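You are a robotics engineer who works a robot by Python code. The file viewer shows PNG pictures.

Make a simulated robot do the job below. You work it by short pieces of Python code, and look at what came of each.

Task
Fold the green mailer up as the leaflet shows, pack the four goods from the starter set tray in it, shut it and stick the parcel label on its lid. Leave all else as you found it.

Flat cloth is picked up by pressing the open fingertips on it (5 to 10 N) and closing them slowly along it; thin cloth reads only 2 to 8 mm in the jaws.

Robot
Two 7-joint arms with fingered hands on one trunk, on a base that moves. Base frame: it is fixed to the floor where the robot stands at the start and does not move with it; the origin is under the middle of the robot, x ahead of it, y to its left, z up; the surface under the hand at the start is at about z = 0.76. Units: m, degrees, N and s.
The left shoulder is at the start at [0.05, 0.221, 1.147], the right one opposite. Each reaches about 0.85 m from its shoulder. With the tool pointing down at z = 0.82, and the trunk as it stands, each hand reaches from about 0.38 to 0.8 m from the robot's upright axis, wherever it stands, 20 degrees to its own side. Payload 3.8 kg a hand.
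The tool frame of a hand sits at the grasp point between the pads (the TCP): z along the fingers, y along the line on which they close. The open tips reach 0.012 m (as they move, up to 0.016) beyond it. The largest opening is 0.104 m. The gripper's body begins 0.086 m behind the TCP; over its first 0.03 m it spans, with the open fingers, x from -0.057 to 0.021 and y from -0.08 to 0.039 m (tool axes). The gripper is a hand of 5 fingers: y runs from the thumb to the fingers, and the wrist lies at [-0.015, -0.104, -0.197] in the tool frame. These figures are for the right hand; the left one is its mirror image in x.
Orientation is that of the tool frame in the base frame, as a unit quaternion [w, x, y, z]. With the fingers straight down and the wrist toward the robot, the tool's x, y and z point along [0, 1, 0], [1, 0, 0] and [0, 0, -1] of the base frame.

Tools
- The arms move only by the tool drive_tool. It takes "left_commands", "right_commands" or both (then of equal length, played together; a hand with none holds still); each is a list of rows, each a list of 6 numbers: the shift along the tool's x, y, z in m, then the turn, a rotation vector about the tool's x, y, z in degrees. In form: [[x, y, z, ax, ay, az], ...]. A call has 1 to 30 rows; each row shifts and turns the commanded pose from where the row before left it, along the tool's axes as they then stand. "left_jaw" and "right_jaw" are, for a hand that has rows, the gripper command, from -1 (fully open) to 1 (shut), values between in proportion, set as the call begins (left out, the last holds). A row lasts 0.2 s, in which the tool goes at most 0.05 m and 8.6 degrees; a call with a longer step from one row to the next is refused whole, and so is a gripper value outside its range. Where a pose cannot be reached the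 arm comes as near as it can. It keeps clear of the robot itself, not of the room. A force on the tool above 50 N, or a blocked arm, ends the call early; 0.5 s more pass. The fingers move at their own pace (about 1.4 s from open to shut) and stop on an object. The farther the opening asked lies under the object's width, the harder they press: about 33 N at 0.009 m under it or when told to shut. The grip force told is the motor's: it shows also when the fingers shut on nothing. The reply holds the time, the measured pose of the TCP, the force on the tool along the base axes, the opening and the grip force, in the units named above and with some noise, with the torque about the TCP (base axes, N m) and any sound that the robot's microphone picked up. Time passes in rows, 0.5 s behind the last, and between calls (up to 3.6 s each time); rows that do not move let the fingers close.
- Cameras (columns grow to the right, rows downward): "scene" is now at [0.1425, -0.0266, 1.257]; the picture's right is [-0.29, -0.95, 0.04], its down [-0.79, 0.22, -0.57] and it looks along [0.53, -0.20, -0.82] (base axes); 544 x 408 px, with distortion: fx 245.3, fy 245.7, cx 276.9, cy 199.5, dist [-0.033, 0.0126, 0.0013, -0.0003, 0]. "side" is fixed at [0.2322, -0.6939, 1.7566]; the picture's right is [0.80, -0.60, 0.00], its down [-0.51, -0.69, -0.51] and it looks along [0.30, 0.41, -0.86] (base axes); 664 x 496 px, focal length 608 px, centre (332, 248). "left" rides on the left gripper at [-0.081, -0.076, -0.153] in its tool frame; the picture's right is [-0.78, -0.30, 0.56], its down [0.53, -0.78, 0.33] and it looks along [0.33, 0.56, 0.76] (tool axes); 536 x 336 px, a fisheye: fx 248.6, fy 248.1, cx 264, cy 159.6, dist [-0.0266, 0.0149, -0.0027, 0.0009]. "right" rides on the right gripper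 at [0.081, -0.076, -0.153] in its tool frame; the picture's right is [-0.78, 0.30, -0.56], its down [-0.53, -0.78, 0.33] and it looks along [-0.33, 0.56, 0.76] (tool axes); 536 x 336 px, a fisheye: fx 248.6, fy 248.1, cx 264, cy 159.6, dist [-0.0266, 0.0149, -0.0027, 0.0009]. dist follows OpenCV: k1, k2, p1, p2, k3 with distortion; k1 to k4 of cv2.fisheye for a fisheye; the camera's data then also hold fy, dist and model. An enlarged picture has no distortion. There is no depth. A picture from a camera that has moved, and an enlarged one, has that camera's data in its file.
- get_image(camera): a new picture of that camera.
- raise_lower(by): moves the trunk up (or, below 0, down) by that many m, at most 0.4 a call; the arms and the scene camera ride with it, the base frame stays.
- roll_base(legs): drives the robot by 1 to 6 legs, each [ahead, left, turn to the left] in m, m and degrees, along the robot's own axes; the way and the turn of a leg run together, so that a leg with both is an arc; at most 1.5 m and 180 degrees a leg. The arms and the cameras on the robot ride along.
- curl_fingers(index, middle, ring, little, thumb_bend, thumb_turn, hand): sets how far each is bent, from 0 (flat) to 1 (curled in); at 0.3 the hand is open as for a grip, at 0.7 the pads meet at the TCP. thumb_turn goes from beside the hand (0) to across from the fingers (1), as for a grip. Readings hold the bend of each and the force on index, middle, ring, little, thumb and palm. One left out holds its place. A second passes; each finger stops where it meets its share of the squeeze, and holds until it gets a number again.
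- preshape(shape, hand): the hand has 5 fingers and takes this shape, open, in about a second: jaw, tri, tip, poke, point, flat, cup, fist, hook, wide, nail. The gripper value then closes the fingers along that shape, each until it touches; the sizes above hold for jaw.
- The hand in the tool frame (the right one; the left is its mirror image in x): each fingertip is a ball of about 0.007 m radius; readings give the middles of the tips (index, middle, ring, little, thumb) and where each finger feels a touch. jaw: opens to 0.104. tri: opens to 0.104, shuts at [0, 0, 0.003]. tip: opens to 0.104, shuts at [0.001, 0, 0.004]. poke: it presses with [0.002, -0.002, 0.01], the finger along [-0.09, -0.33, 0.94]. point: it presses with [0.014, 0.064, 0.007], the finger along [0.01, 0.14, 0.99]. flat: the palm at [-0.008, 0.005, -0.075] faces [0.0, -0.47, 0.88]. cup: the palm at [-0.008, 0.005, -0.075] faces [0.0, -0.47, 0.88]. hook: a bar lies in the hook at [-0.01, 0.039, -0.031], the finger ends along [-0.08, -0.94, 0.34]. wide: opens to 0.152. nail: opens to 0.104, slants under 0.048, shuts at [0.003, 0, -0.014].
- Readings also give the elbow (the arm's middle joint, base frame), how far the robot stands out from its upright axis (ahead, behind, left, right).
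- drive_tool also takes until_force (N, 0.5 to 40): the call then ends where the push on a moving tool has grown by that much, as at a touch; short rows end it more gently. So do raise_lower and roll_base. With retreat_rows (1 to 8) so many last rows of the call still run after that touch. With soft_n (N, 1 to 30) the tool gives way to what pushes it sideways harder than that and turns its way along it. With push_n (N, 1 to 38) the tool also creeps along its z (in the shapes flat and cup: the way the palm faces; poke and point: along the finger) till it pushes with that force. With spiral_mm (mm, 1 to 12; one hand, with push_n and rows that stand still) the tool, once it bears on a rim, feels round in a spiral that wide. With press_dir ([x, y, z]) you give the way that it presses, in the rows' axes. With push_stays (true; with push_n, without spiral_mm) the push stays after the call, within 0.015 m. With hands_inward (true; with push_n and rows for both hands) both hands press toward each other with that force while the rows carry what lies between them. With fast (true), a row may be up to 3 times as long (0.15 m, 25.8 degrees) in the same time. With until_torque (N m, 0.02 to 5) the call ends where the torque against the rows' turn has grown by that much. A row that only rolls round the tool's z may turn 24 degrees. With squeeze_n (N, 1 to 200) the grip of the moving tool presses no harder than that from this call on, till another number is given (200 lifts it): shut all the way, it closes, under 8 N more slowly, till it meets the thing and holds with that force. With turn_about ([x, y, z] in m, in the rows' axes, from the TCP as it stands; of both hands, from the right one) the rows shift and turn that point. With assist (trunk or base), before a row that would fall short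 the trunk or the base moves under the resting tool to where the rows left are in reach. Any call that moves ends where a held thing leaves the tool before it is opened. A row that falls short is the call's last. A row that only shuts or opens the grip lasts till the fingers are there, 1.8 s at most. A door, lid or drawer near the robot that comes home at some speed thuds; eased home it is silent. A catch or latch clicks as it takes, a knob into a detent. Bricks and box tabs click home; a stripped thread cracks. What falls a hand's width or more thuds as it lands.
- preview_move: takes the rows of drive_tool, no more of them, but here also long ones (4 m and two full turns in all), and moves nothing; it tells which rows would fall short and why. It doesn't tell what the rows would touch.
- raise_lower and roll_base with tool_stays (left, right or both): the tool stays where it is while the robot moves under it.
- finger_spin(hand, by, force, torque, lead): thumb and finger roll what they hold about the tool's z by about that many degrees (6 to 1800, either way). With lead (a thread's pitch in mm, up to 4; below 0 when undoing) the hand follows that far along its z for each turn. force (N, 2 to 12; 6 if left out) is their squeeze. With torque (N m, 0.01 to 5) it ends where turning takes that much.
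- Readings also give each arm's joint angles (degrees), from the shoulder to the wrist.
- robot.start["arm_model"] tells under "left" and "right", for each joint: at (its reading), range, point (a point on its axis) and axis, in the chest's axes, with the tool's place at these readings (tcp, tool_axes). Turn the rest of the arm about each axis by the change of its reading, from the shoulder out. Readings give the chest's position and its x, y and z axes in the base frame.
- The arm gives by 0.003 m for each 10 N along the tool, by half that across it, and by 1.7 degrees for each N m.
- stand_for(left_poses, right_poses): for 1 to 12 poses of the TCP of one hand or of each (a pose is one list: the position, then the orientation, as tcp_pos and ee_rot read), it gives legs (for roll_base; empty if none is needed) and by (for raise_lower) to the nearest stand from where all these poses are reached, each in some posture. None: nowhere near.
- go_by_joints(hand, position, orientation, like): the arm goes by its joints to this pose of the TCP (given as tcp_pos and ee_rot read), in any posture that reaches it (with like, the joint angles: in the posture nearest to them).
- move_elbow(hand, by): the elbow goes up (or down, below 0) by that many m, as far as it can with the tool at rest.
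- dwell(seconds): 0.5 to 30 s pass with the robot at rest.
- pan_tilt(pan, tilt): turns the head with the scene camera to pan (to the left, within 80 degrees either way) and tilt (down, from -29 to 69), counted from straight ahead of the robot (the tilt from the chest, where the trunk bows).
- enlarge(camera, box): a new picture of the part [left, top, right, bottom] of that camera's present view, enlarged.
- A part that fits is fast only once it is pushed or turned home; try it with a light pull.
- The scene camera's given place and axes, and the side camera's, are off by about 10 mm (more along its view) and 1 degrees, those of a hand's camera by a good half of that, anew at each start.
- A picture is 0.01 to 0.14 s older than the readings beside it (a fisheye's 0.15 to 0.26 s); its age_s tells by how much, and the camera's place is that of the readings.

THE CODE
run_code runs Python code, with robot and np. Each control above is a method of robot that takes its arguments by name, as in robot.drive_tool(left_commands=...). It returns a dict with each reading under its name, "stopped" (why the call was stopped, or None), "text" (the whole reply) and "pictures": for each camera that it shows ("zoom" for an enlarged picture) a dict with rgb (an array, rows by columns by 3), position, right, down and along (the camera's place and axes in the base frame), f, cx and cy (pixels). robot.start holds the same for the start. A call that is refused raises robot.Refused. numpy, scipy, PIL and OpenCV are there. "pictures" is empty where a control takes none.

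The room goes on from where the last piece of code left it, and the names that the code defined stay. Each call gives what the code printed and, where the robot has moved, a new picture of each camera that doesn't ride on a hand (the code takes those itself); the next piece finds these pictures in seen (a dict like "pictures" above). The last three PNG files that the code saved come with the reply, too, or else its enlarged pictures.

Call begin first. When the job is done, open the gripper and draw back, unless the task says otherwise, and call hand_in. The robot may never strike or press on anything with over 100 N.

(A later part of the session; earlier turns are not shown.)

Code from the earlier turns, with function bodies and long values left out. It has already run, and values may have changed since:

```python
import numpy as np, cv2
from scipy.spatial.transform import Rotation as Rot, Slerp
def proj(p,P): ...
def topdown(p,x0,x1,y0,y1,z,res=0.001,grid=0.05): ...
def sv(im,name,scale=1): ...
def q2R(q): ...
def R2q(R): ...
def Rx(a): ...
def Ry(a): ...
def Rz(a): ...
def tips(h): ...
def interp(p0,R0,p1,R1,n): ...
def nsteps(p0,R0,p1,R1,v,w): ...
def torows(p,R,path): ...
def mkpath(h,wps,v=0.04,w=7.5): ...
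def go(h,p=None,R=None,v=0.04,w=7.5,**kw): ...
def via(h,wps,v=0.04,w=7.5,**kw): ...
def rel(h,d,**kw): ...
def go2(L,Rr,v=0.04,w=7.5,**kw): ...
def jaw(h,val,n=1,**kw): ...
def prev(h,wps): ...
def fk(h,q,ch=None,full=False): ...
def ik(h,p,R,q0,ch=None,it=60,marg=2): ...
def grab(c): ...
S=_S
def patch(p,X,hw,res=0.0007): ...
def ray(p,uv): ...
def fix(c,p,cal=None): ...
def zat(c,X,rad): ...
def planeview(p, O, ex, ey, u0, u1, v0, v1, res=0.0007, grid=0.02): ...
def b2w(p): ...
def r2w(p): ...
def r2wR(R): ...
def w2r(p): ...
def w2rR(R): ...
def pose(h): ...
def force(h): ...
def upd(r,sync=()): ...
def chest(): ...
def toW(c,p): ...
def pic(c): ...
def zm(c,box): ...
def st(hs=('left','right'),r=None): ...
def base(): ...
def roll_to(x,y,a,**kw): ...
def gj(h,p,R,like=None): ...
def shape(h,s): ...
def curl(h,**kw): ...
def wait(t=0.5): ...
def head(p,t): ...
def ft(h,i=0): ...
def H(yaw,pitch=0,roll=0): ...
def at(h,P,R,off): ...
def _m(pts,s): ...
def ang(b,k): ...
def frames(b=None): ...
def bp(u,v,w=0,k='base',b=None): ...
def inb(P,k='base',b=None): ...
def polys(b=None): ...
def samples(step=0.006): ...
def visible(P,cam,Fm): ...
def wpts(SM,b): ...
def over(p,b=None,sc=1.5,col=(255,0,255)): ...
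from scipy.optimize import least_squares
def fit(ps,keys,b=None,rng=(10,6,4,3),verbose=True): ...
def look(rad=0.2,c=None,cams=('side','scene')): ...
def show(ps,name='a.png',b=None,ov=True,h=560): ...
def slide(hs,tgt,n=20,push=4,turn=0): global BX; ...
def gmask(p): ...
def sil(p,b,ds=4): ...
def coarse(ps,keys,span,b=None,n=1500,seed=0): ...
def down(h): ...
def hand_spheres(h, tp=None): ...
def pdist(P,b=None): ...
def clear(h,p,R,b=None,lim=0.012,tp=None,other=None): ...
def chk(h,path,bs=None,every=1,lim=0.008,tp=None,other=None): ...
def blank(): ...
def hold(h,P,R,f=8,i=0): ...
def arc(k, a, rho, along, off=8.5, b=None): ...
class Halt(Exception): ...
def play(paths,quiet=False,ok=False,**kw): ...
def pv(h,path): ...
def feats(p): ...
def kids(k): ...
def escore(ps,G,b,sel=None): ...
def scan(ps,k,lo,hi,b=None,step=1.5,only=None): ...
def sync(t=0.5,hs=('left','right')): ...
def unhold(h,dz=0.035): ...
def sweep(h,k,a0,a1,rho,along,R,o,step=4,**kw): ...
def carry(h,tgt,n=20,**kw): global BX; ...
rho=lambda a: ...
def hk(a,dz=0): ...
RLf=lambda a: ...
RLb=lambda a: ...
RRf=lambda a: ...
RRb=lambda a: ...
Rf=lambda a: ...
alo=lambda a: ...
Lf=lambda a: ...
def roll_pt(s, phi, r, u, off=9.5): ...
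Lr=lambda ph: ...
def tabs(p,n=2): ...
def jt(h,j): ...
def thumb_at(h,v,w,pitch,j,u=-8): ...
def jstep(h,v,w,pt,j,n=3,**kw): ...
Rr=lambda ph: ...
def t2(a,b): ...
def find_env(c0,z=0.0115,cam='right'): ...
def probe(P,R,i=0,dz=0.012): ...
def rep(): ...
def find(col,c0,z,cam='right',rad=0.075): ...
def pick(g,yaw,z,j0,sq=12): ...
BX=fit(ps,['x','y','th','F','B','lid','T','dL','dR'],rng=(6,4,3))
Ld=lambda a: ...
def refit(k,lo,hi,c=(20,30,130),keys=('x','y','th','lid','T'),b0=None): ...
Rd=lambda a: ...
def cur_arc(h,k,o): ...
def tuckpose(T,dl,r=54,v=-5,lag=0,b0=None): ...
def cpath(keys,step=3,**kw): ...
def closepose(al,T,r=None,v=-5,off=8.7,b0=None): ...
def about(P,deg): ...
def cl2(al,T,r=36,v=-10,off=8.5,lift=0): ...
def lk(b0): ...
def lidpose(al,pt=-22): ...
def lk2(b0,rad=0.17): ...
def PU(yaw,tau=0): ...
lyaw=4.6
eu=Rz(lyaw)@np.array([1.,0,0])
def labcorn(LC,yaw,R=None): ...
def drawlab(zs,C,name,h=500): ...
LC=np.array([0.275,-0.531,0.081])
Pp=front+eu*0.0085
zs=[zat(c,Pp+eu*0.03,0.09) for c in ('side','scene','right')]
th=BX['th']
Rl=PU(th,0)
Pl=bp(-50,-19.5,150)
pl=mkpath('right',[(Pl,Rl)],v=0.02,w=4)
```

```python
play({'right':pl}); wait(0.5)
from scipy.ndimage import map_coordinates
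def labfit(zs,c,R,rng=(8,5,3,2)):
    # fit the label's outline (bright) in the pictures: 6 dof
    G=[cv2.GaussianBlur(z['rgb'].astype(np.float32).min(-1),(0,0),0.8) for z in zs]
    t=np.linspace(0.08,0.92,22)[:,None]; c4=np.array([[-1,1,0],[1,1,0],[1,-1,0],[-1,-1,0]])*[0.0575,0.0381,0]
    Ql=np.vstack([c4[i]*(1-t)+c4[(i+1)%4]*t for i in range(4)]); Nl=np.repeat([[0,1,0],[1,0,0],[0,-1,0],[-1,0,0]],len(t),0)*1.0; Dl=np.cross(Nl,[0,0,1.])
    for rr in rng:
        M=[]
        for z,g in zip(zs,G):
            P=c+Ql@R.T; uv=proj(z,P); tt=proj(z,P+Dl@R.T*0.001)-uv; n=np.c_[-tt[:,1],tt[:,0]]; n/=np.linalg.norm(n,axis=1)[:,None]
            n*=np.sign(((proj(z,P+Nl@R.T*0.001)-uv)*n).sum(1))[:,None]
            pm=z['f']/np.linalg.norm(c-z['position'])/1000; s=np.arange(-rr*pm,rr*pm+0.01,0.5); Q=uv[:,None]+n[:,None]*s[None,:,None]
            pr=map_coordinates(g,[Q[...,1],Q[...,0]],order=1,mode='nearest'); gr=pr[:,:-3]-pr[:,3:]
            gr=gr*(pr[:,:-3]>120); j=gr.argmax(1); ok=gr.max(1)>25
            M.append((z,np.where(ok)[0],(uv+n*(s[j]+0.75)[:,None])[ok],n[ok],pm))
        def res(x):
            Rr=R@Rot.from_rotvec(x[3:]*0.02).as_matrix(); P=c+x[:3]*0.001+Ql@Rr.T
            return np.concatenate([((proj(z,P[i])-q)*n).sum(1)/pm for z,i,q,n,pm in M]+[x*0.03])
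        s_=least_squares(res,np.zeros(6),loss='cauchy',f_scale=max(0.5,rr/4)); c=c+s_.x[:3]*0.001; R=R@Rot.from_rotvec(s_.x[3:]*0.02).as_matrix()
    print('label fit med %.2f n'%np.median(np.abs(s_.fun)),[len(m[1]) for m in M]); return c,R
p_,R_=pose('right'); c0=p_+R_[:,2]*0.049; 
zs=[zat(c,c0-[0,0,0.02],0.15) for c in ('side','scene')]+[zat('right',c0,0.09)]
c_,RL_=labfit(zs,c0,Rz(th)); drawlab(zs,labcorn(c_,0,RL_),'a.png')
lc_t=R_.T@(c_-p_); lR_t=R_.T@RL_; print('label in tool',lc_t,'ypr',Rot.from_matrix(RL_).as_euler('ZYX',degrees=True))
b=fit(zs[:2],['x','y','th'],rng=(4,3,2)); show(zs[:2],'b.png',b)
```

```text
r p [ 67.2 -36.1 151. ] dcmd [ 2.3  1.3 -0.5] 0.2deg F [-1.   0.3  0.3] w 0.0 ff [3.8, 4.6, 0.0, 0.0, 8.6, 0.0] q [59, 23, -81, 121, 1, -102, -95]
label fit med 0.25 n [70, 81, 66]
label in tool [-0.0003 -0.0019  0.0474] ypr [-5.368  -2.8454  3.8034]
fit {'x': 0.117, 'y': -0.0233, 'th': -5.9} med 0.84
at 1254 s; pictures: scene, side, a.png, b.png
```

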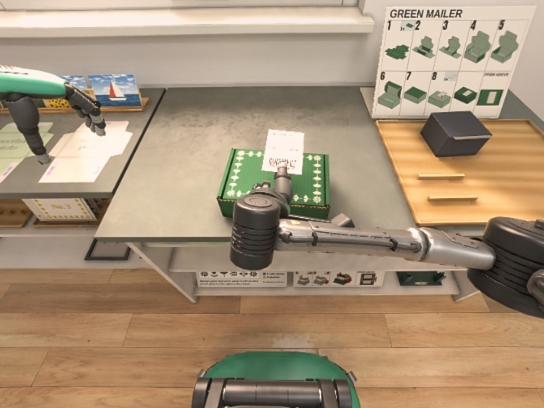

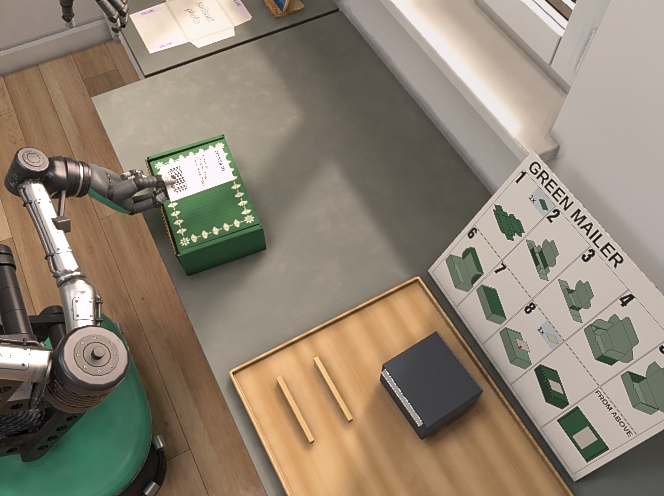

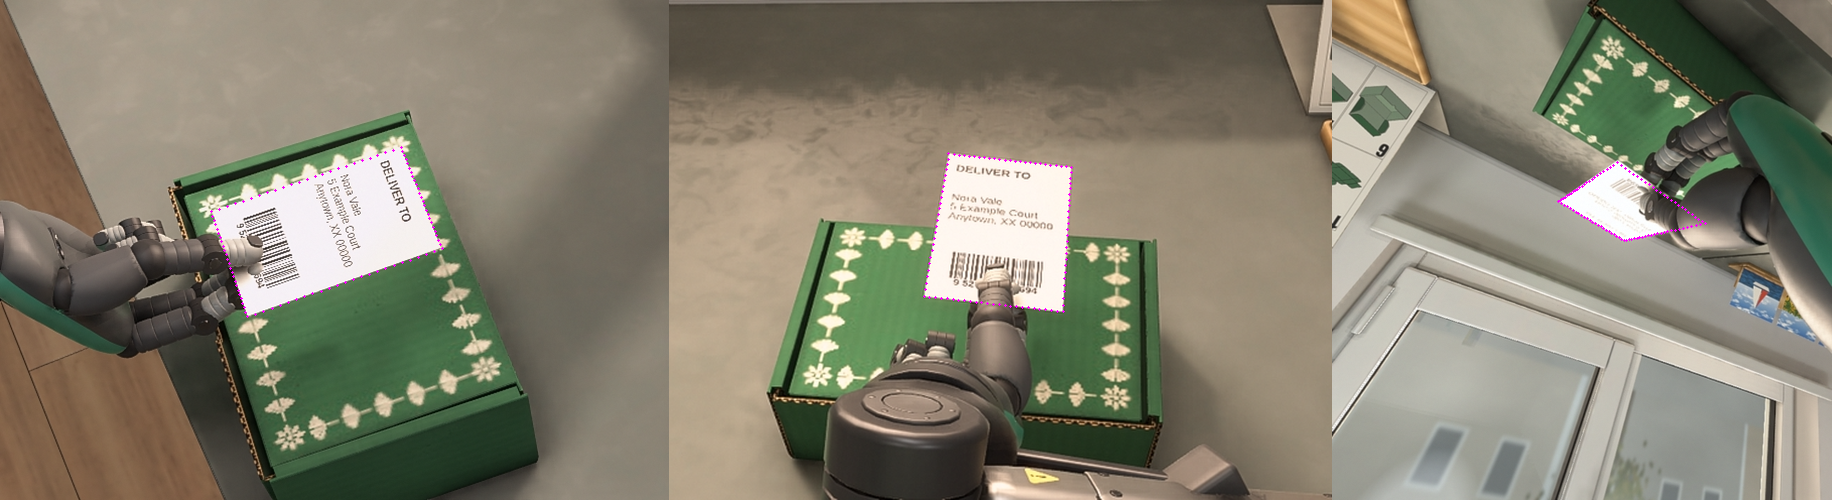

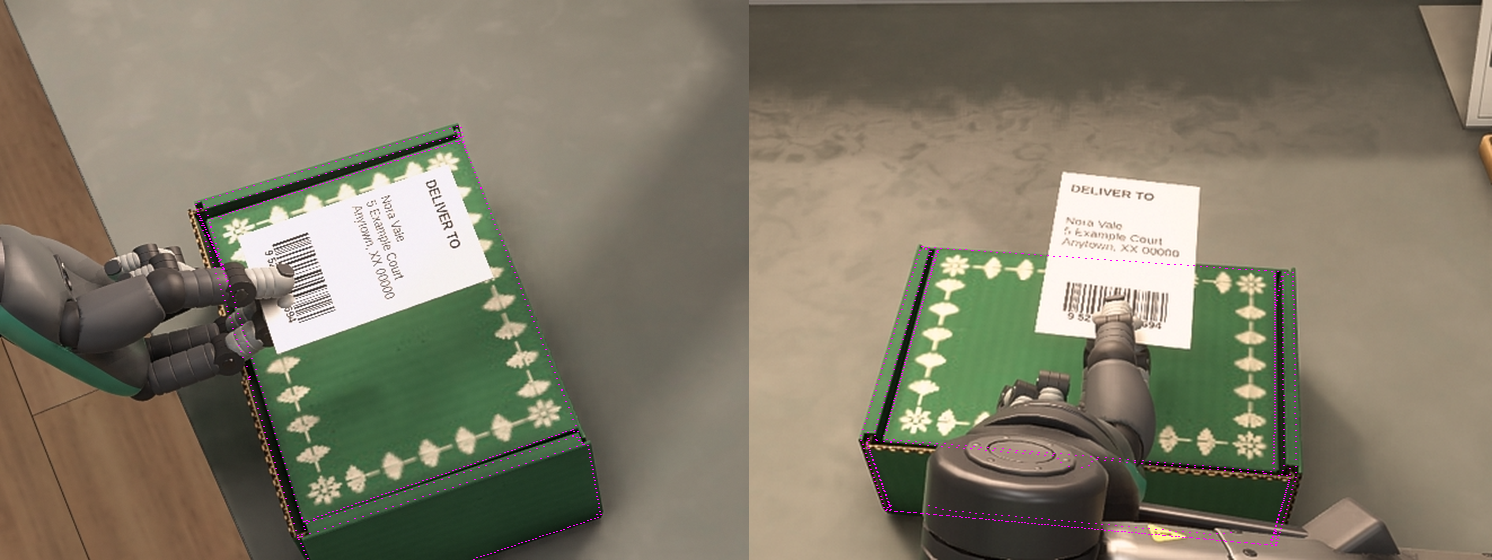

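```python
BX.update({k:b[k] for k in ('x','y','th')}); BX['th']=-5.7; th=BX['th']
def labpose(tau,gap=0.0,du=0,dv=0):
    E=bp(57.5+du,-19.5+dv,76.9+gap); RL=Rz(th)@Ry(tau); c=E-RL[:,0]*0.0575
    R=RL@lR_t.T; return c-R@lc_t,R
for tau in (14,16,18,20,22):
    p,R=labpose(tau); print(tau,inb(p),clear('right',p,R,lim=0.015))
pv('right',mkpath('right',[labpose(18,12),labpose(18,0)],v=0.02))
shape('left','poke'); wait(0.5); oP=ft('left'); print(oP)
RPn=H(th-70,-15); tipP=bp(46,-19.5,76.9+11.5*np.tan(np.radians(18))+7.5)
PP=at('left',tipP,RPn,oP); pl=mkpath('left',[((0.14,0.15,0.22),H(-55,-8)),(PP[0]+[0,0,0.06],RPn),PP]); pv('left',pl); chk('left',pl,every=3,lim=0.02,other=labpose(18))
```

```text
14 [-44.2 -19.7 102.9] {'F:f0': -1, 'F:f2': 12, 'F:f1': -6, 'lid:f0': 4, 'lid:f1': 0, 'T:f0': 4, 'T:f1': 0}
16 [-43.2 -19.7 106.4] {'F:f0': 3, 'F:f1': -2, 'lid:f0': 8, 'lid:f1': 4, 'T:f0': 8, 'T:f1': 4}
18 [-42.1 -19.7 109.9] {'F:f0': 8, 'F:f1': 3, 'lid:f0': 13, 'lid:f1': 8, 'T:f0': 13, 'T:f1': 8}
20 [-40.9 -19.7 113.4] {'F:f0': 12, 'F:f1': 8, 'lid:f1': 12, 'T:f1': 12}
22 [-39.6 -19.7 116.8] {'F:f1': 12}
right ['every row is in reach']
[-0.001   0.0008  0.0034]
left ['every row is in reach']
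0 {}  
3 {}  
6 {}  
9 {}  
12 {'lid:f0': 5}
at 1257 s; pictures: scene, side
```

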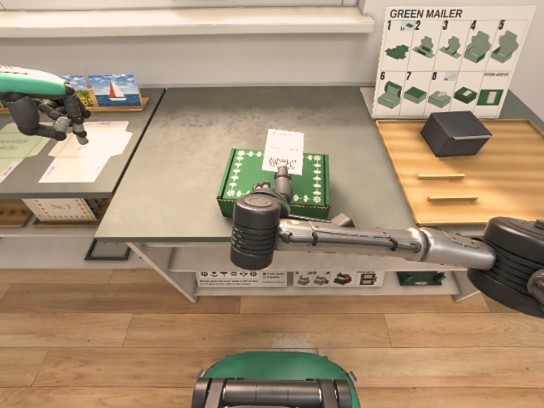

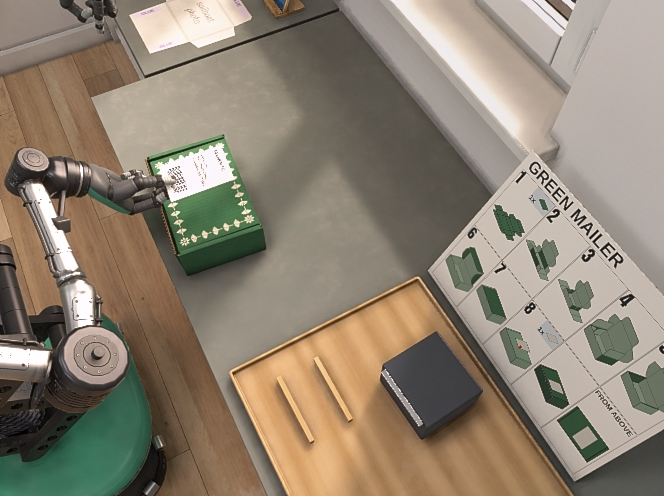

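```python
via('right',[labpose(19,20)],v=0.012,w=3,quiet=True); go('right',*labpose(19,6),v=0.004); wait(0.5)
def labmeas(c0=None,R0=None,hand=True):
    p_,R_=pose('right')
    if c0 is None: c0,R0=p_+R_@lc_t,R_@lR_t
    zs=[zat(c,bp(0,0,76),0.15) for c in ('side','scene')]+([zat('right',c0,0.09)] if hand else [])
    c_,RL_=labfit(zs,c0,R0); C=labcorn(c_,0,RL_); drawlab(zs,C,'a.png')
    bs=fit(zs[:1],['x','y','th'],rng=(4,3,2)); bb=fit(zs[:2],['x','y','th'],rng=(4,3,2))
    print('corners',inb(C,'base',bb).tolist(),'centre',inb(c_,'base',bb),'ypr',np.round(Rot.from_matrix(Rz(bb['th']).T@RL_).as_euler('ZYX',degrees=True),1))
    return zs,c_,RL_,bb
zs,c_,RL_,bb=labmeas(); st('right')
```

```text
r p [ 74.8 -39.2 118.1] dcmd [ 1.1 -0.4 -1.1] 0.3deg F [-0.6  0.2 -0.3] w 0.0 ff [4.1, 4.7, 0.1, 0.1, 8.8, 0.0] q [58, 20, -70, 114, 24, -105, -104]
label fit med 0.11 n [77, 30, 67]
fit {'x': 0.1172, 'y': -0.0244, 'th': -6.1} med 0.85
fit {'x': 0.1163, 'y': -0.0227, 'th': -5.5} med 0.46
corners [[-48.3, 18.4, 122.0], [60.9, 17.0, 85.9], [58.9, -59.1, 82.8], [-50.3, -57.7, 118.8]] centre [  5.3 -20.3 102.4] ypr [-0.7 18.3  2.5]
r p [ 74.7 -39.1 118.1] dcmd [ 1.  -0.3 -1.1] 0.3deg F [-0.2  0.2  0.3] w 0.0 ff [4.1, 4.8, 0.1, 0.1, 8.8, 0.1] q [58, 20, -70, 114, 24, -105, -104]
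at 1260 s; pictures: scene, side, a.png
```

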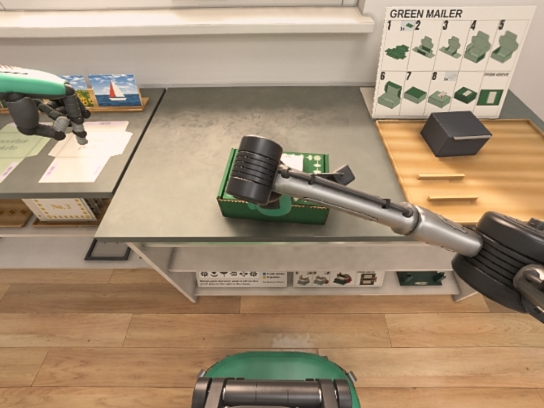

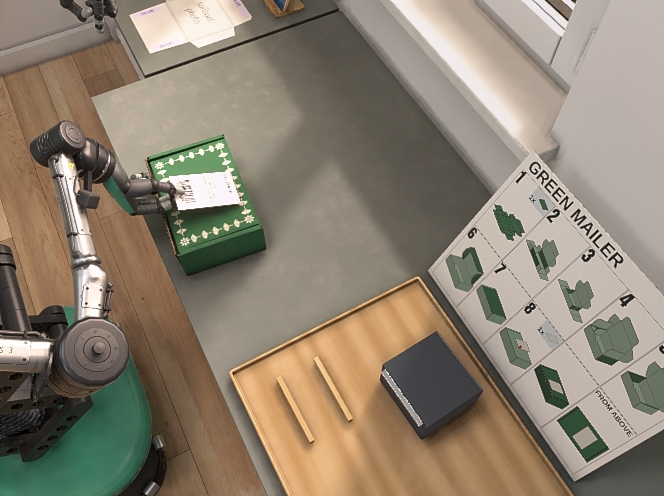

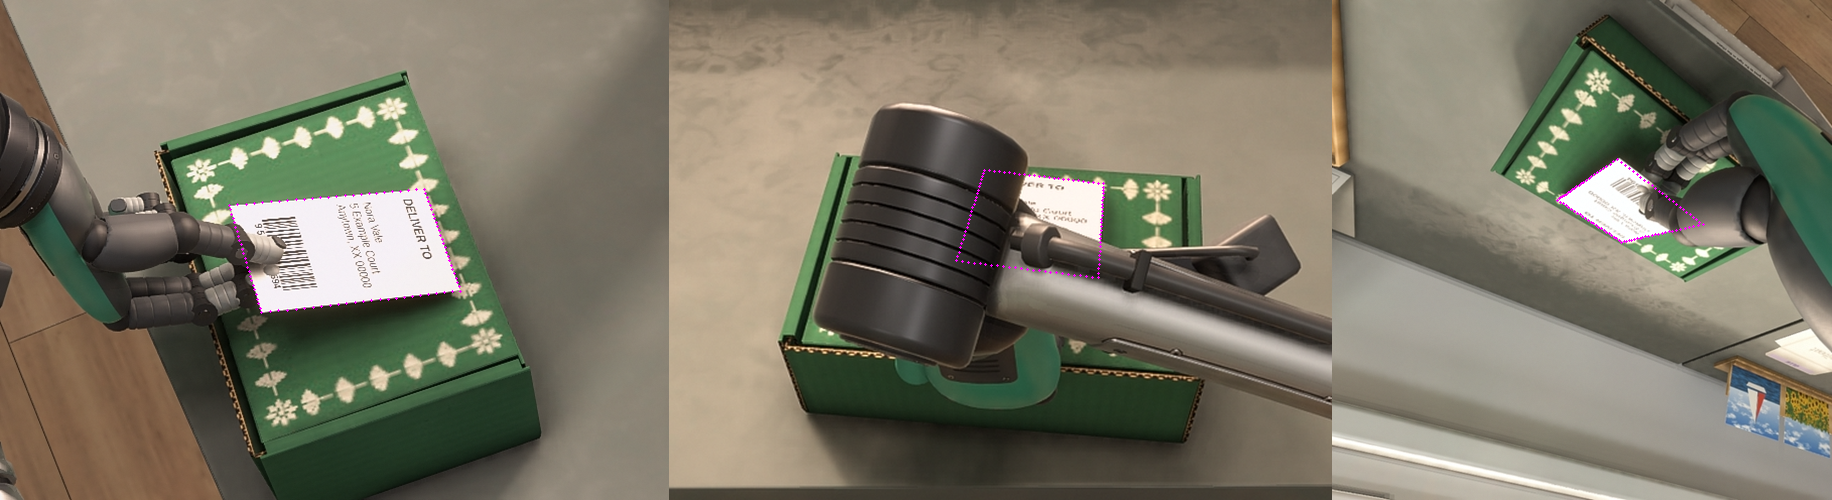

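```python
def flowers(z,b):
    out=[]
    for u,v in ((-56,88),(58,88),(58,-88),(-56,-88)):
        w=77.2-(76.5-u)*np.tan(np.radians(1.7)); c=bp(u,v,w,b=b)
        for it in range(4):
            g=np.arange(-11,11.1,0.4)/1000; X,Y=np.meshgrid(g,g); m=np.hypot(X,Y)<0.011
            P=np.stack([c[0]+X[m],c[1]+Y[m],np.full(m.sum(),c[2])],-1); uv=proj(z,P)
            I=map_coordinates(z['rgb'].astype(float).min(-1),[uv[:,1],uv[:,0]],order=1); wt=np.clip(I-110,0,60); c=(P*wt[:,None]).sum(0)/wt.sum()
        out.append(c)
    return np.array(out)
Fw=flowers(zs[0],BX); print(inb(Fw))
e1=Fw[0]-Fw[3]+Fw[1]-Fw[2]; e2=Fw[1]-Fw[0]+Fw[2]-Fw[3]
print('th from long sides',np.degrees(np.arctan2(e1[1],e1[0]))-90,'short',np.degrees(np.arctan2(e2[1],e2[0])),'centre',Fw.mean(0),inb(Fw.mean(0)))
C=labcorn(c_,0,RL_); print(inb(C))
```

```text
[[-59.2  91.4  73.3]
 [ 61.3  92.2  76.7]
 [ 62.3 -92.5  76.7]
 [-58.3 -93.5  73.3]]
th from long sides -5.3973264478436676 short -5.27130639890967 centre [ 0.1184 -0.024   0.0765] [ 1.5 -0.6 75. ]
[[-49.   18.7 122. ]
 [ 60.2  17.8  85.9]
 [ 58.5 -58.3  82.8]
 [-50.7 -57.4 118.8]]
at 1260 s; pictures: none, as the robot has not moved
```

```python
E0=(C[1]+C[2])/2; p_,R_=S['cmd']['right']
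Q=Rz(1.6)@Rot.from_rotvec(RL_[:,0]*np.radians(-1.7)).as_matrix()
pn=E0+Q@(p_-E0)+Rz(th)@np.array([-0.002,0.0005,-0.004])
go('right',pn,Q@R_,v=0.002,w=1,quiet=True)
via('left',[((0.14,0.15,0.22),H(-55,-8)),(PP[0]+[0,0,0.05],RPn)],v=0.03); wait(0.5)
zs,c_,RL_,bb=labmeas(); print(inb(labcorn(c_,0,RL_))); st()
```

```text
l p [160.1 -46.7 144. ] dcmd [-1.3 -1.3  1.3] 0.3deg F [-0.1  0.2  0.9] w 0.0 ff [0.0, 0.0, 0.0, 0.0, 0.0, 0.0] q [66, 25, -55, 80, 88, -59, -39]
label fit med 0.19 n [75, 29, 65]
fit {'x': 0.1166, 'y': -0.0245, 'th': -5.8} med 0.62
fit {'x': 0.1164, 'y': -0.0227, 'th': -5.5} med 0.53
corners [[-52.5, 16.9, 116.3], [57.0, 21.6, 81.5], [59.3, -54.5, 78.4], [-50.2, -59.2, 113.2]] centre [  3.4 -18.8  97.4] ypr [ 2.5 17.6  2.4]
[[-53.2  17.1 116.3]
 [ 56.3  22.3  81.5]
 [ 58.9 -53.8  78.4]
 [-50.6 -58.9 113.2]]
l p [160.4 -46.6 143.5] dcmd [-1.  -1.2  0.8] 0.3deg F [-1.   0.2 -0.4] w 0.0 ff [0.0, 0.1, 0.0, 0.0, 0.0, 0.0] q [66, 25, -55, 79, 88, -59, -39]
r p [ 72.  -41.3 114.1] dcmd [ 0.5 -0.4 -1.1] 0.2deg F [0.1 0.8 0.4] w 0.0 ff [3.7, 5.2, 0.0, 0.0, 8.7, 0.0] q [59, 21, -71, 114, 24, -105, -106]
at 1266 s; pictures: scene, side, a.png
```

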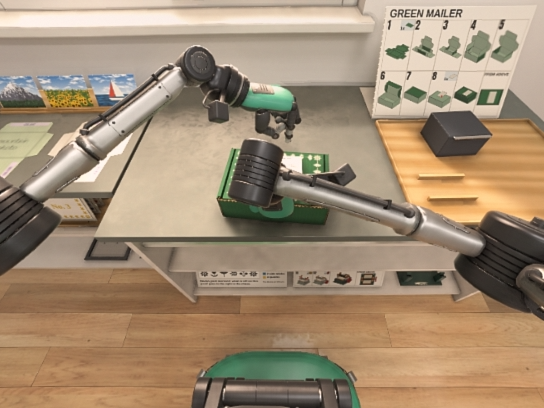

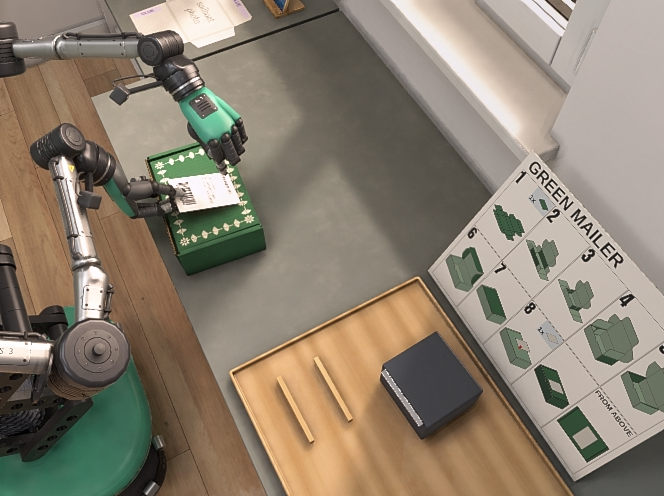

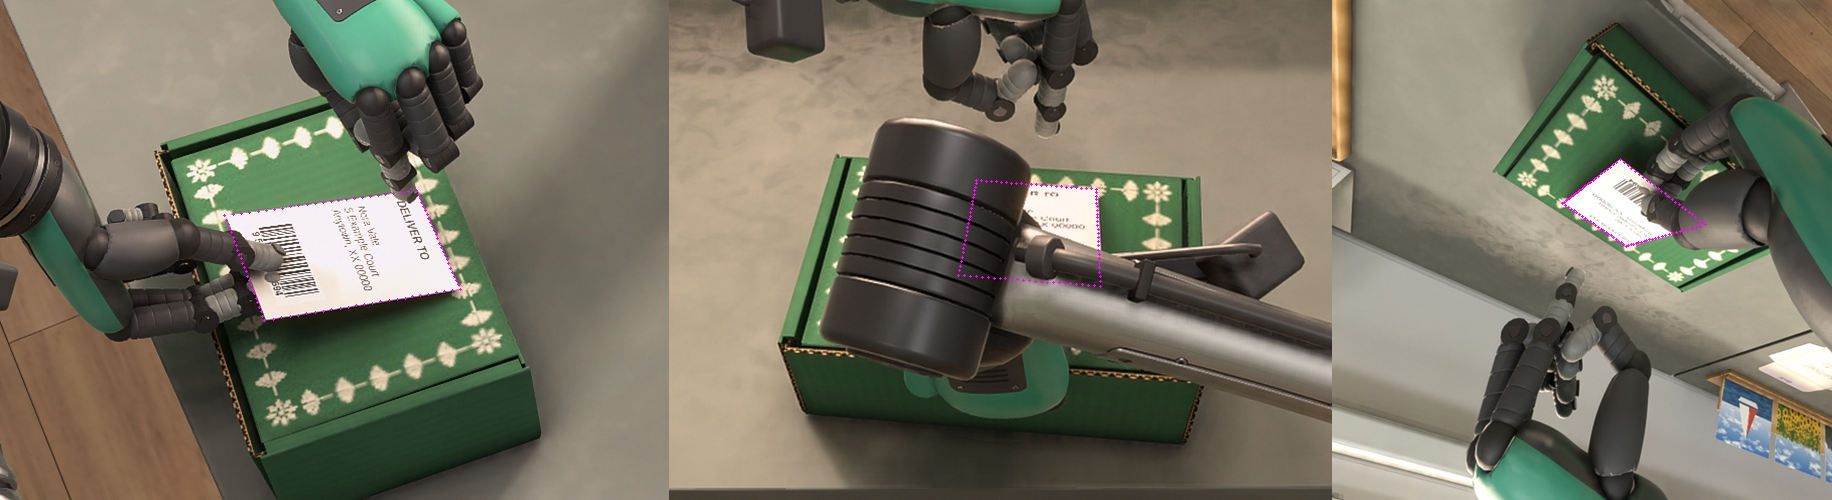

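```python
def correct(c_,RL_,dz):
    C=labcorn(c_,0,RL_); E0=(C[1]+C[2])/2; e=C[1]-C[2]; dy=-5.35-(np.degrees(np.arctan2(e[1],e[0]))-90)
    T=bp(57.3,-19.8,77); p_,R_=S['cmd']['right']; Q=Rz(dy); d=T-E0; d[2]=dz; print('yaw',round(dy,2),'shift',np.round(d*1000,1))
    return E0+Q@(p_-E0)+d,Q@R_
pn,Rn=correct(c_,RL_,0.002)
rel('right',[0,0,0.002],v=0.002,quiet=True); go('right',pn,Rn,v=0.002,w=1,quiet=True); wait(0.5)
zs,c_,RL_,bb=labmeas(); print(inb(labcorn(c_,0,RL_))); st('right'); print(S['r']['right_fingertips'])
```

```text
yaw -1.61 shift [-0.7 -4.   2. ]
label fit med 0.15 n [74, 32, 64]
fit {'x': 0.1166, 'y': -0.0246, 'th': -5.8} med 0.62
fit {'x': 0.1164, 'y': -0.0227, 'th': -5.4} med 0.44
corners [[-52.8, 13.8, 120.4], [56.0, 18.5, 83.5], [58.2, -57.6, 80.3], [-50.6, -62.3, 117.3]] centre [  2.7 -21.9 100.4] ypr [ 2.5 18.7  2.5]
[[-53.6  14.1 120.4]
 [ 55.2  19.3  83.5]
 [ 57.8 -56.8  80.3]
 [-51.  -62.  117.3]]
r p [ 71.8 -41.8 116.5] dcmd [ 0.8  0.3 -0.7] 0.3deg F [-0.   0.1  0. ] w 0.0 ff [3.9, 4.7, 0.0, 0.0, 8.6, 0.1] q [59, 20, -71, 113, 24, -106, -105]
[[0.0088, 0.0071, 0.0043], [-0.0078, 0.005, 0.0026], [-0.0244, -0.0048, -0.0663], [-0.0373, -0.0062, -0.0708], [-0.0007, -0.0043, 0.0028]]
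at 1268 s; pictures: scene, side, a.png
```

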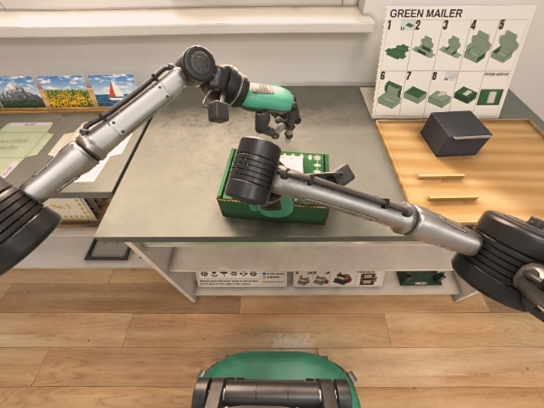

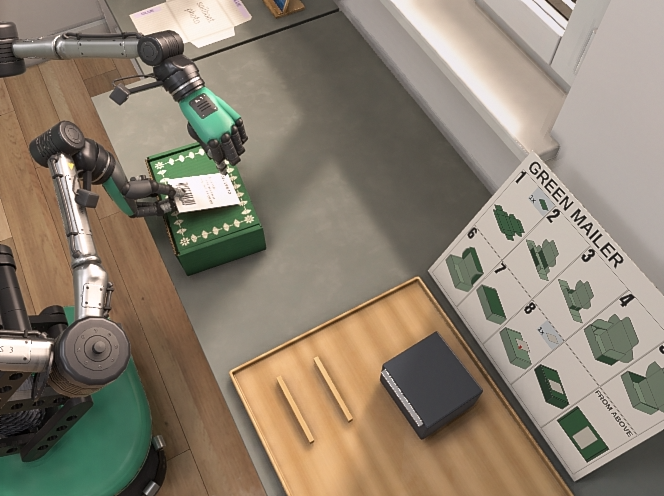

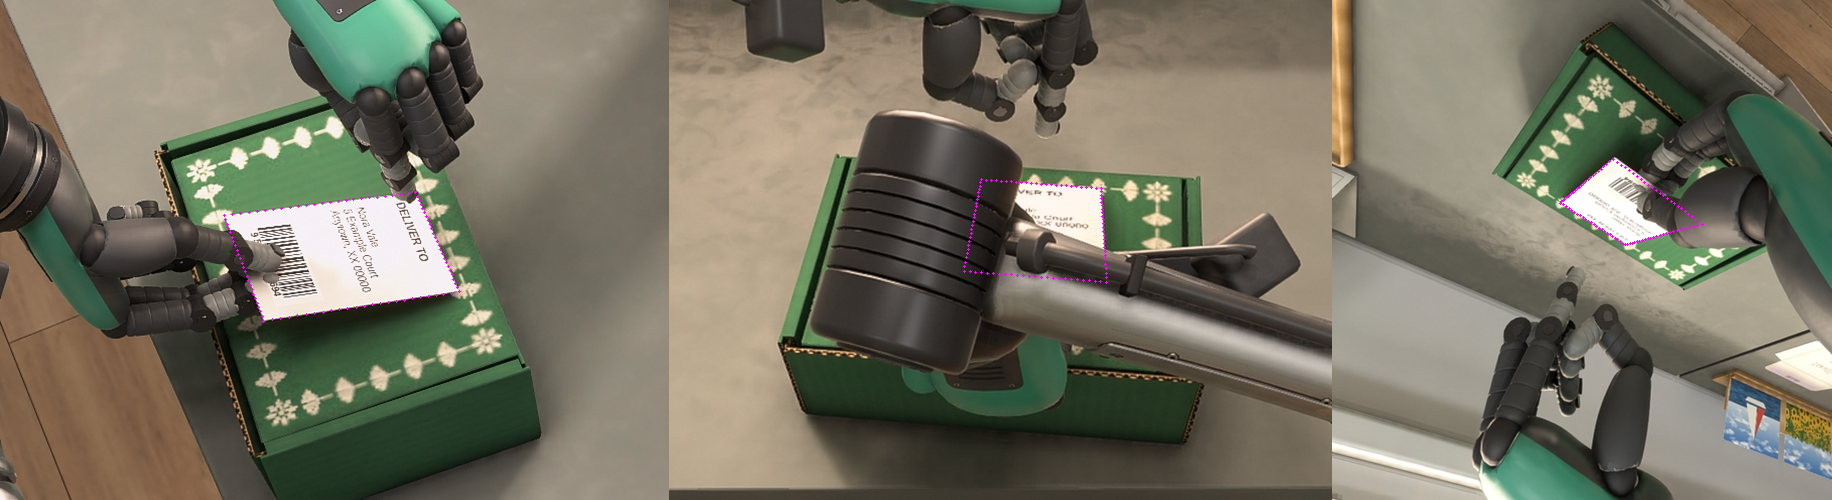

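```python
pn,Rn=correct(c_,RL_,0.0)
go('right',pn,Rn,v=0.003,w=2,quiet=True); rel('right',[0,0,-0.006],v=0.002,quiet=True)
p_,R_=pose('right')
zs,c_,RL_,bb=labmeas(c_+[0,0.001,-0.005],Rz(-1)@RL_); print(inb(labcorn(c_,0,RL_))); st('right'); print(S['r']['right_fingertips'])
```

```text
yaw -1.62 shift [ 0.7 -1.1  0. ]
label fit med 0.22 n [75, 37, 66]
fit {'x': 0.1167, 'y': -0.0246, 'th': -5.9} med 0.63
fit {'x': 0.1165, 'y': -0.0225, 'th': -5.4} med 0.30
corners [[-49.9, 17.0, 114.0], [58.8, 14.4, 76.5], [56.7, -61.8, 75.9], [-51.9, -59.2, 113.5]] centre [  3.4 -22.4  95. ] ypr [-1.4 19.1  0.5]
[[-50.6  17.5 114. ]
 [ 58.1  15.5  76.5]
 [ 56.5 -60.7  75.9]
 [-52.2 -58.7 113.5]]
r p [ 74.1 -40.4 111.7] dcmd [ 2.3 -0.   0.5] 0.3deg F [ 0.7  0.1 -0.4] w 0.0 ff [4.4, 4.5, 0.1, 0.1, 8.9, 0.1] q [58, 19, -71, 112, 23, -106, -104]
[[0.0094, 0.0069, 0.0027], [-0.0092, 0.0048, 0.0033], [-0.0244, -0.0048, -0.0663], [-0.0373, -0.0062, -0.0708], [-0.0007, -0.0043, 0.0028]]
at 1269 s; pictures: scene, side, a.png
```

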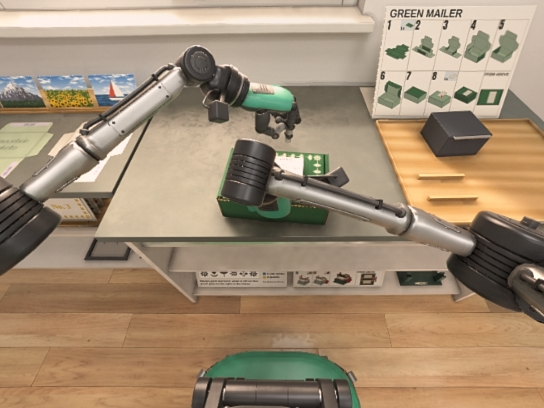

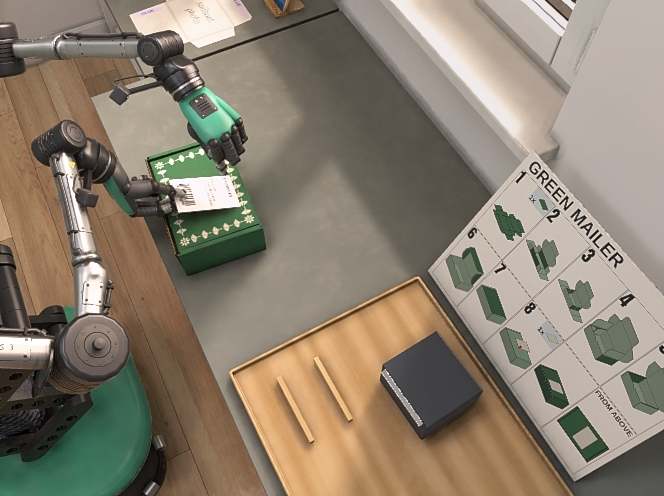

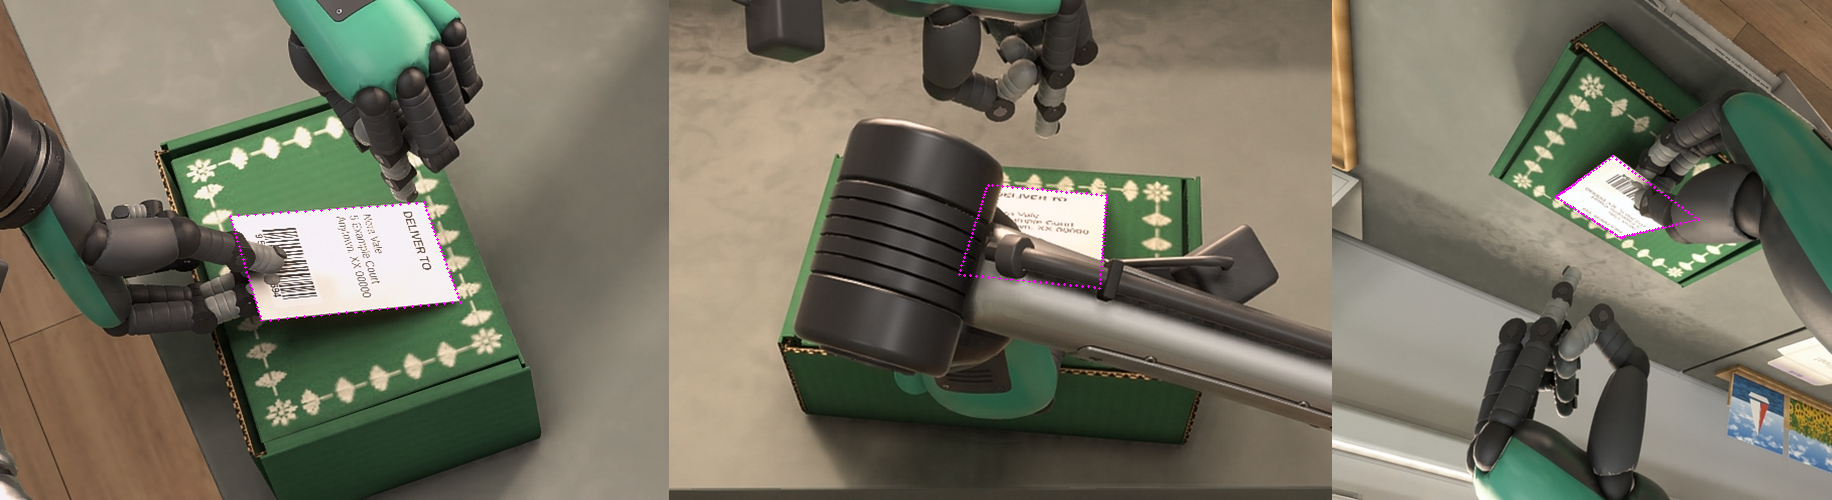

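```python
p_,R_=S['cmd']['right']; go('right',p_,Rz(1.2)@R_,w=0.6,quiet=True); wait(0.5)
zs,c_,RL_,bb=labmeas(c_,RL_); print(inb(labcorn(c_,0,RL_))); st('right')
```

```text
label fit med 0.17 n [76, 34, 57]
fit {'x': 0.1167, 'y': -0.0246, 'th': -5.9} med 0.66
fit {'x': 0.1162, 'y': -0.0248, 'th': -5.5} med 0.64
corners [[-50.0, 18.8, 113.8], [58.9, 18.4, 76.8], [58.4, -57.8, 76.2], [-50.5, -57.4, 113.2]] centre [  4.2 -19.5  95. ] ypr [-0.2 18.7  0.4]
[[-50.7  16.9 113.8]
 [ 58.2  17.   76.8]
 [ 58.  -59.2  76.2]
 [-50.9 -59.3 113.2]]
r p [ 74.4 -41.  110.9] dcmd [ 2.6 -0.6 -0.3] 0.6deg F [-0.2 -0.6 -0.4] w 0.0 ff [4.6, 4.3, 0.0, 0.1, 9.0, 0.0] q [58, 19, -71, 112, 23, -106, -104]
at 1270 s; pictures: scene, side, a.png
```

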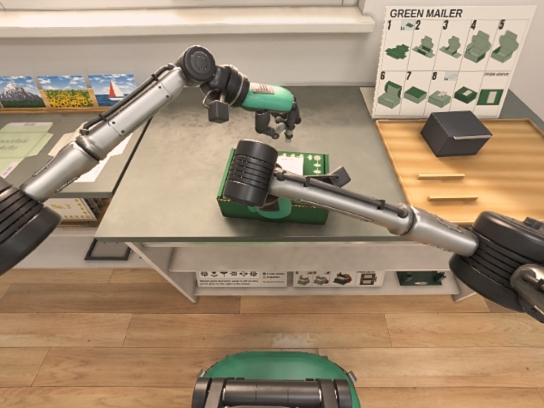

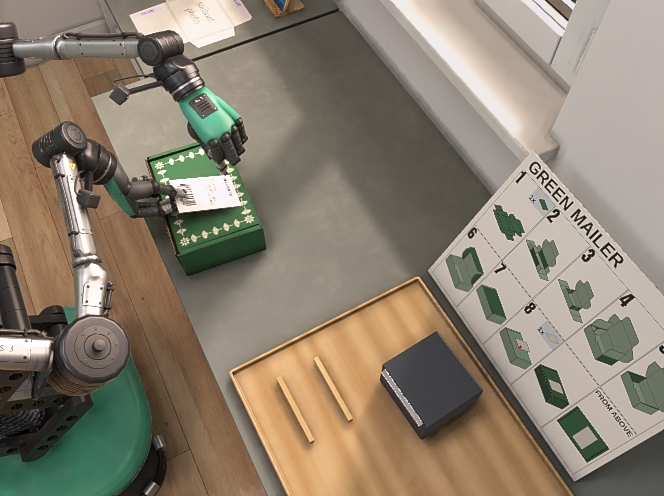

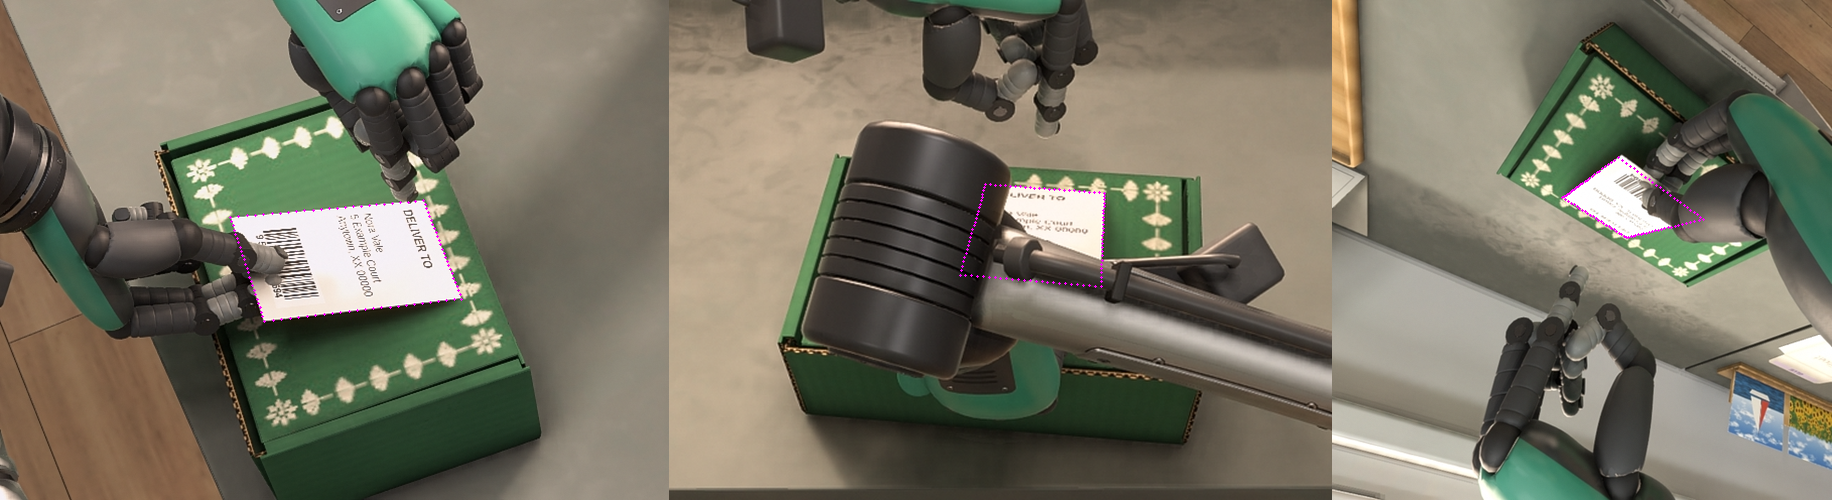

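```python
r=hold('left',bp(48.5,-21,80.4),RPn,f=3); wait(0.5); st(); print(inb(tips('left')[0]))
p_,R_=S['cmd']['right']; print(inb(tips('right'))[[0,1,4]])
Rb_=Rz(th); steps=[(-5,-2),(-10,-5),(-15,-8),(-20,-11),(-26,-12),(-34,-12),(-50,-8)]
WD=[(p_+Rb_@np.array([a,0,c])/1000,R_) for a,c in steps]
chk('right',WD,lim=0.015); pv('right',WD)
zs,c_,RL_,bb=labmeas(c_,RL_); print(inb(labcorn(c_,0,RL_)))
```

```text
l p [162.6 -49.2  91.2] dcmd [0. 0. 0.] 0.0deg F [0.2 0.3 2.3] w 0.0 ff [2.5, 0.0, 0.0, 0.0, 0.0, 0.0] q [62, 23, -55, 75, 88, -56, -45]
l p [163.2 -48.5  90.8] dcmd [ 0.6  0.7 -0.4] 0.1deg F [-0.1 -0.6  0.3] w 0.0 ff [1.5, 0.0, 0.0, 0.0, 0.1, 0.1] q [62, 23, -56, 75, 88, -56, -45]
r p [ 74.6 -41.5 111.3] dcmd [ 2.7 -1.1  0.1] 0.4deg F [-0.1  0.1 -0.9] w 0.0 ff [4.7, 4.4, 0.0, 0.0, 8.8, 0.1] q [58, 20, -71, 112, 23, -106, -104]
[ 47.9 -25.   85.4]
[[-40.3 -32.3 103.2]
 [-38.7 -13.7 103.1]
 [-36.2 -21.3 112.6]]
0 {'F:f0': 9, 'F:f1': 4, 'lid:f0': 13, 'lid:f1': 9, 'T:f0': 13, 'T:f1': 9}  
1 {'F:f0': 6, 'F:f1': 2, 'lid:f0': 12, 'lid:f1': 8, 'T:f0': 12, 'T:f1': 8}  
2 {'F:f0': 6, 'F:f1': 3, 'lid:f0': 10, 'lid:f1': 7, 'T:f0': 10, 'T:f1': 7}  
3 {'F:f0': 4, 'F:f1': 1, 'lid:f0': 9, 'lid:f1': 6, 'T:f0': 9, 'T:f1': 6}  
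4 {'F:f0': 5, 'F:f1': 3, 'lid:f0': 9, 'lid:f1': 7, 'T:f0': 9, 'T:f1': 7}  
5 {'F:f0': 7, 'F:f1': 5, 'lid:f0': 12, 'lid:f1': 11, 'T:f0': 12, 'T:f1': 11}  
6 {}  [55, 20, -75, 120, 20, -110, -99]
right ['every row is in reach']
label fit med 0.24 n [71, 30, 62]
fit {'x': 0.1166, 'y': -0.0246, 'th': -5.8} med 0.60
fit {'x': 0.1164, 'y': -0.023, 'th': -5.5} med 0.68
corners [[-49.2, 17.0, 112.1], [60.5, 13.0, 77.8], [57.4, -63.2, 76.8], [-52.2, -59.2, 111.2]] centre [  4.1 -23.1  94.5] ypr [-2.1 17.4  0.7]
[[-49.8  17.1 112.1]
 [ 59.8  13.4  77.8]
 [ 57.  -62.7  76.8]
 [-52.7 -59.1 111.2]]
at 1274 s; pictures: scene, side, a.png
```

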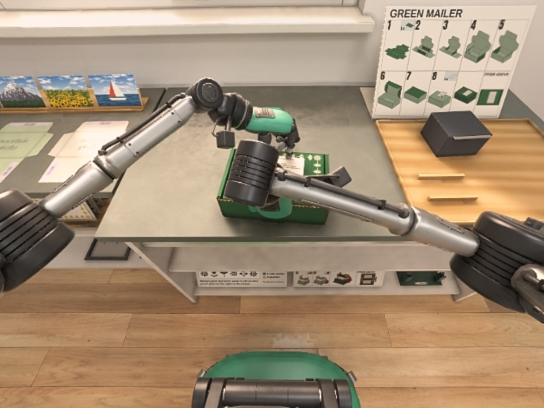

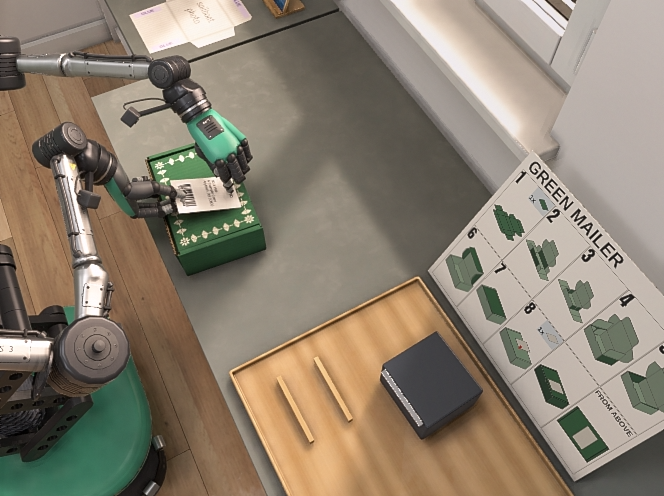

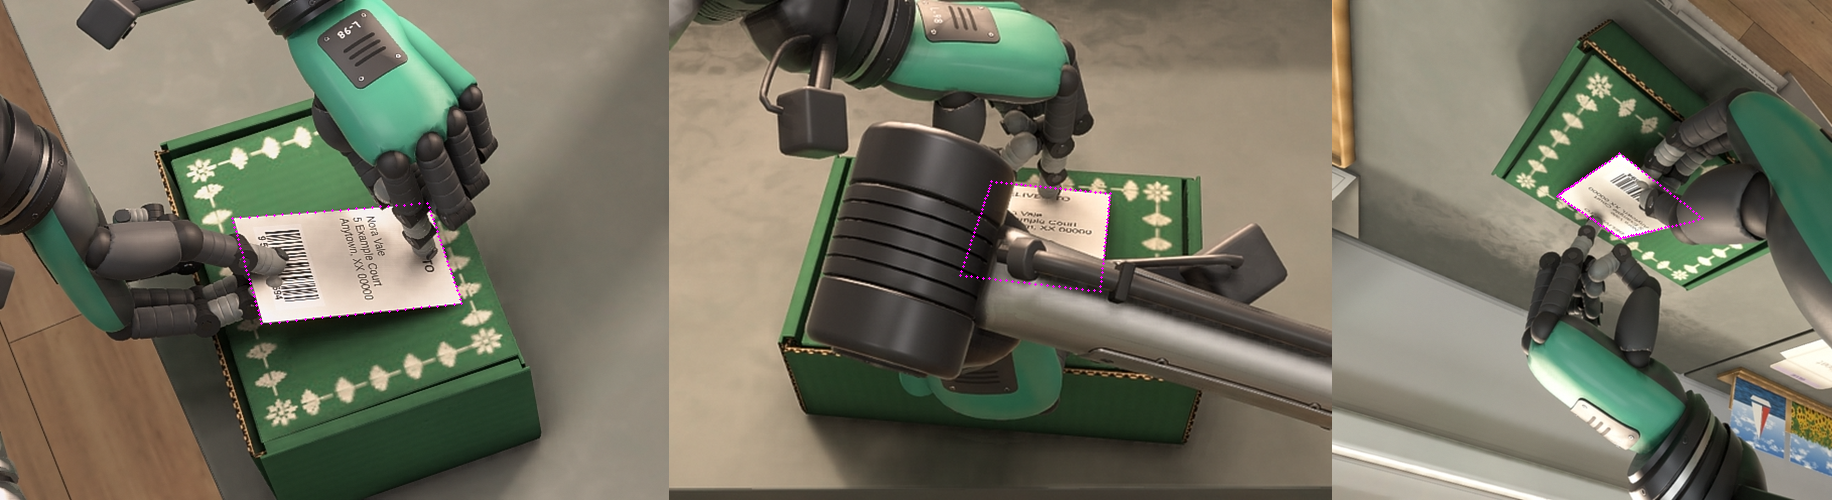

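```python
S['cmd']['left']=pose('left'); p_,R_=S['cmd']['left']; ev=Rz(th)@np.array([0,1.,0])
play({'left':[(p_+ev*0.0045*t,R_) for t in (0.25,0.5,0.75,1,1,1)]},push_n=3,push_stays=True,press_dir=down('left')); wait(0.5); st(); print(inb(tips('left')[0]))
zs,c_,RL_,bb=labmeas(c_,RL_); print(inb(labcorn(c_,0,RL_)))
```

```text
l p [163.1 -45.1  92.9] dcmd [0. 0. 0.] 0.0deg F [ 1.9 -0.7  3.8] w 0.0 ff [4.0, 0.1, 0.1, 0.0, 0.0, 0.0] q [62, 24, -55, 75, 88, -56, -46]
l p [163.1 -44.8  92.8] dcmd [-0.   0.3 -0.1] 0.1deg F [ 2.3 -0.9  3.5] w 0.0 ff [3.3, 0.1, 0.0, 0.0, 0.1, 0.0] q [62, 24, -55, 75, 88, -56, -46]
r p [ 74.2 -41.4 111.6] dcmd [ 2.3 -1.   0.4] 0.4deg F [-1.1  0.4 -0.6] w 0.0 ff [4.7, 4.5, 0.0, 0.0, 8.8, 0.1] q [58, 20, -71, 112, 23, -106, -104]
[ 45.7 -17.   88.8]
label fit med 0.25 n [74, 30, 62]
fit {'x': 0.1165, 'y': -0.0246, 'th': -5.8} med 0.59
fit {'x': 0.1164, 'y': -0.0229, 'th': -5.5} med 0.49
corners [[-49.8, 16.8, 112.4], [59.8, 13.4, 77.8], [57.2, -62.7, 76.9], [-52.4, -59.3, 111.5]] centre [  3.7 -22.9  94.7] ypr [-1.8 17.5  0.7]
[[-50.5  17.  112.4]
 [ 59.2  14.   77.8]
 [ 56.8 -62.1  76.9]
 [-52.8 -59.2 111.5]]
at 1276 s; pictures: scene, side, a.png
```

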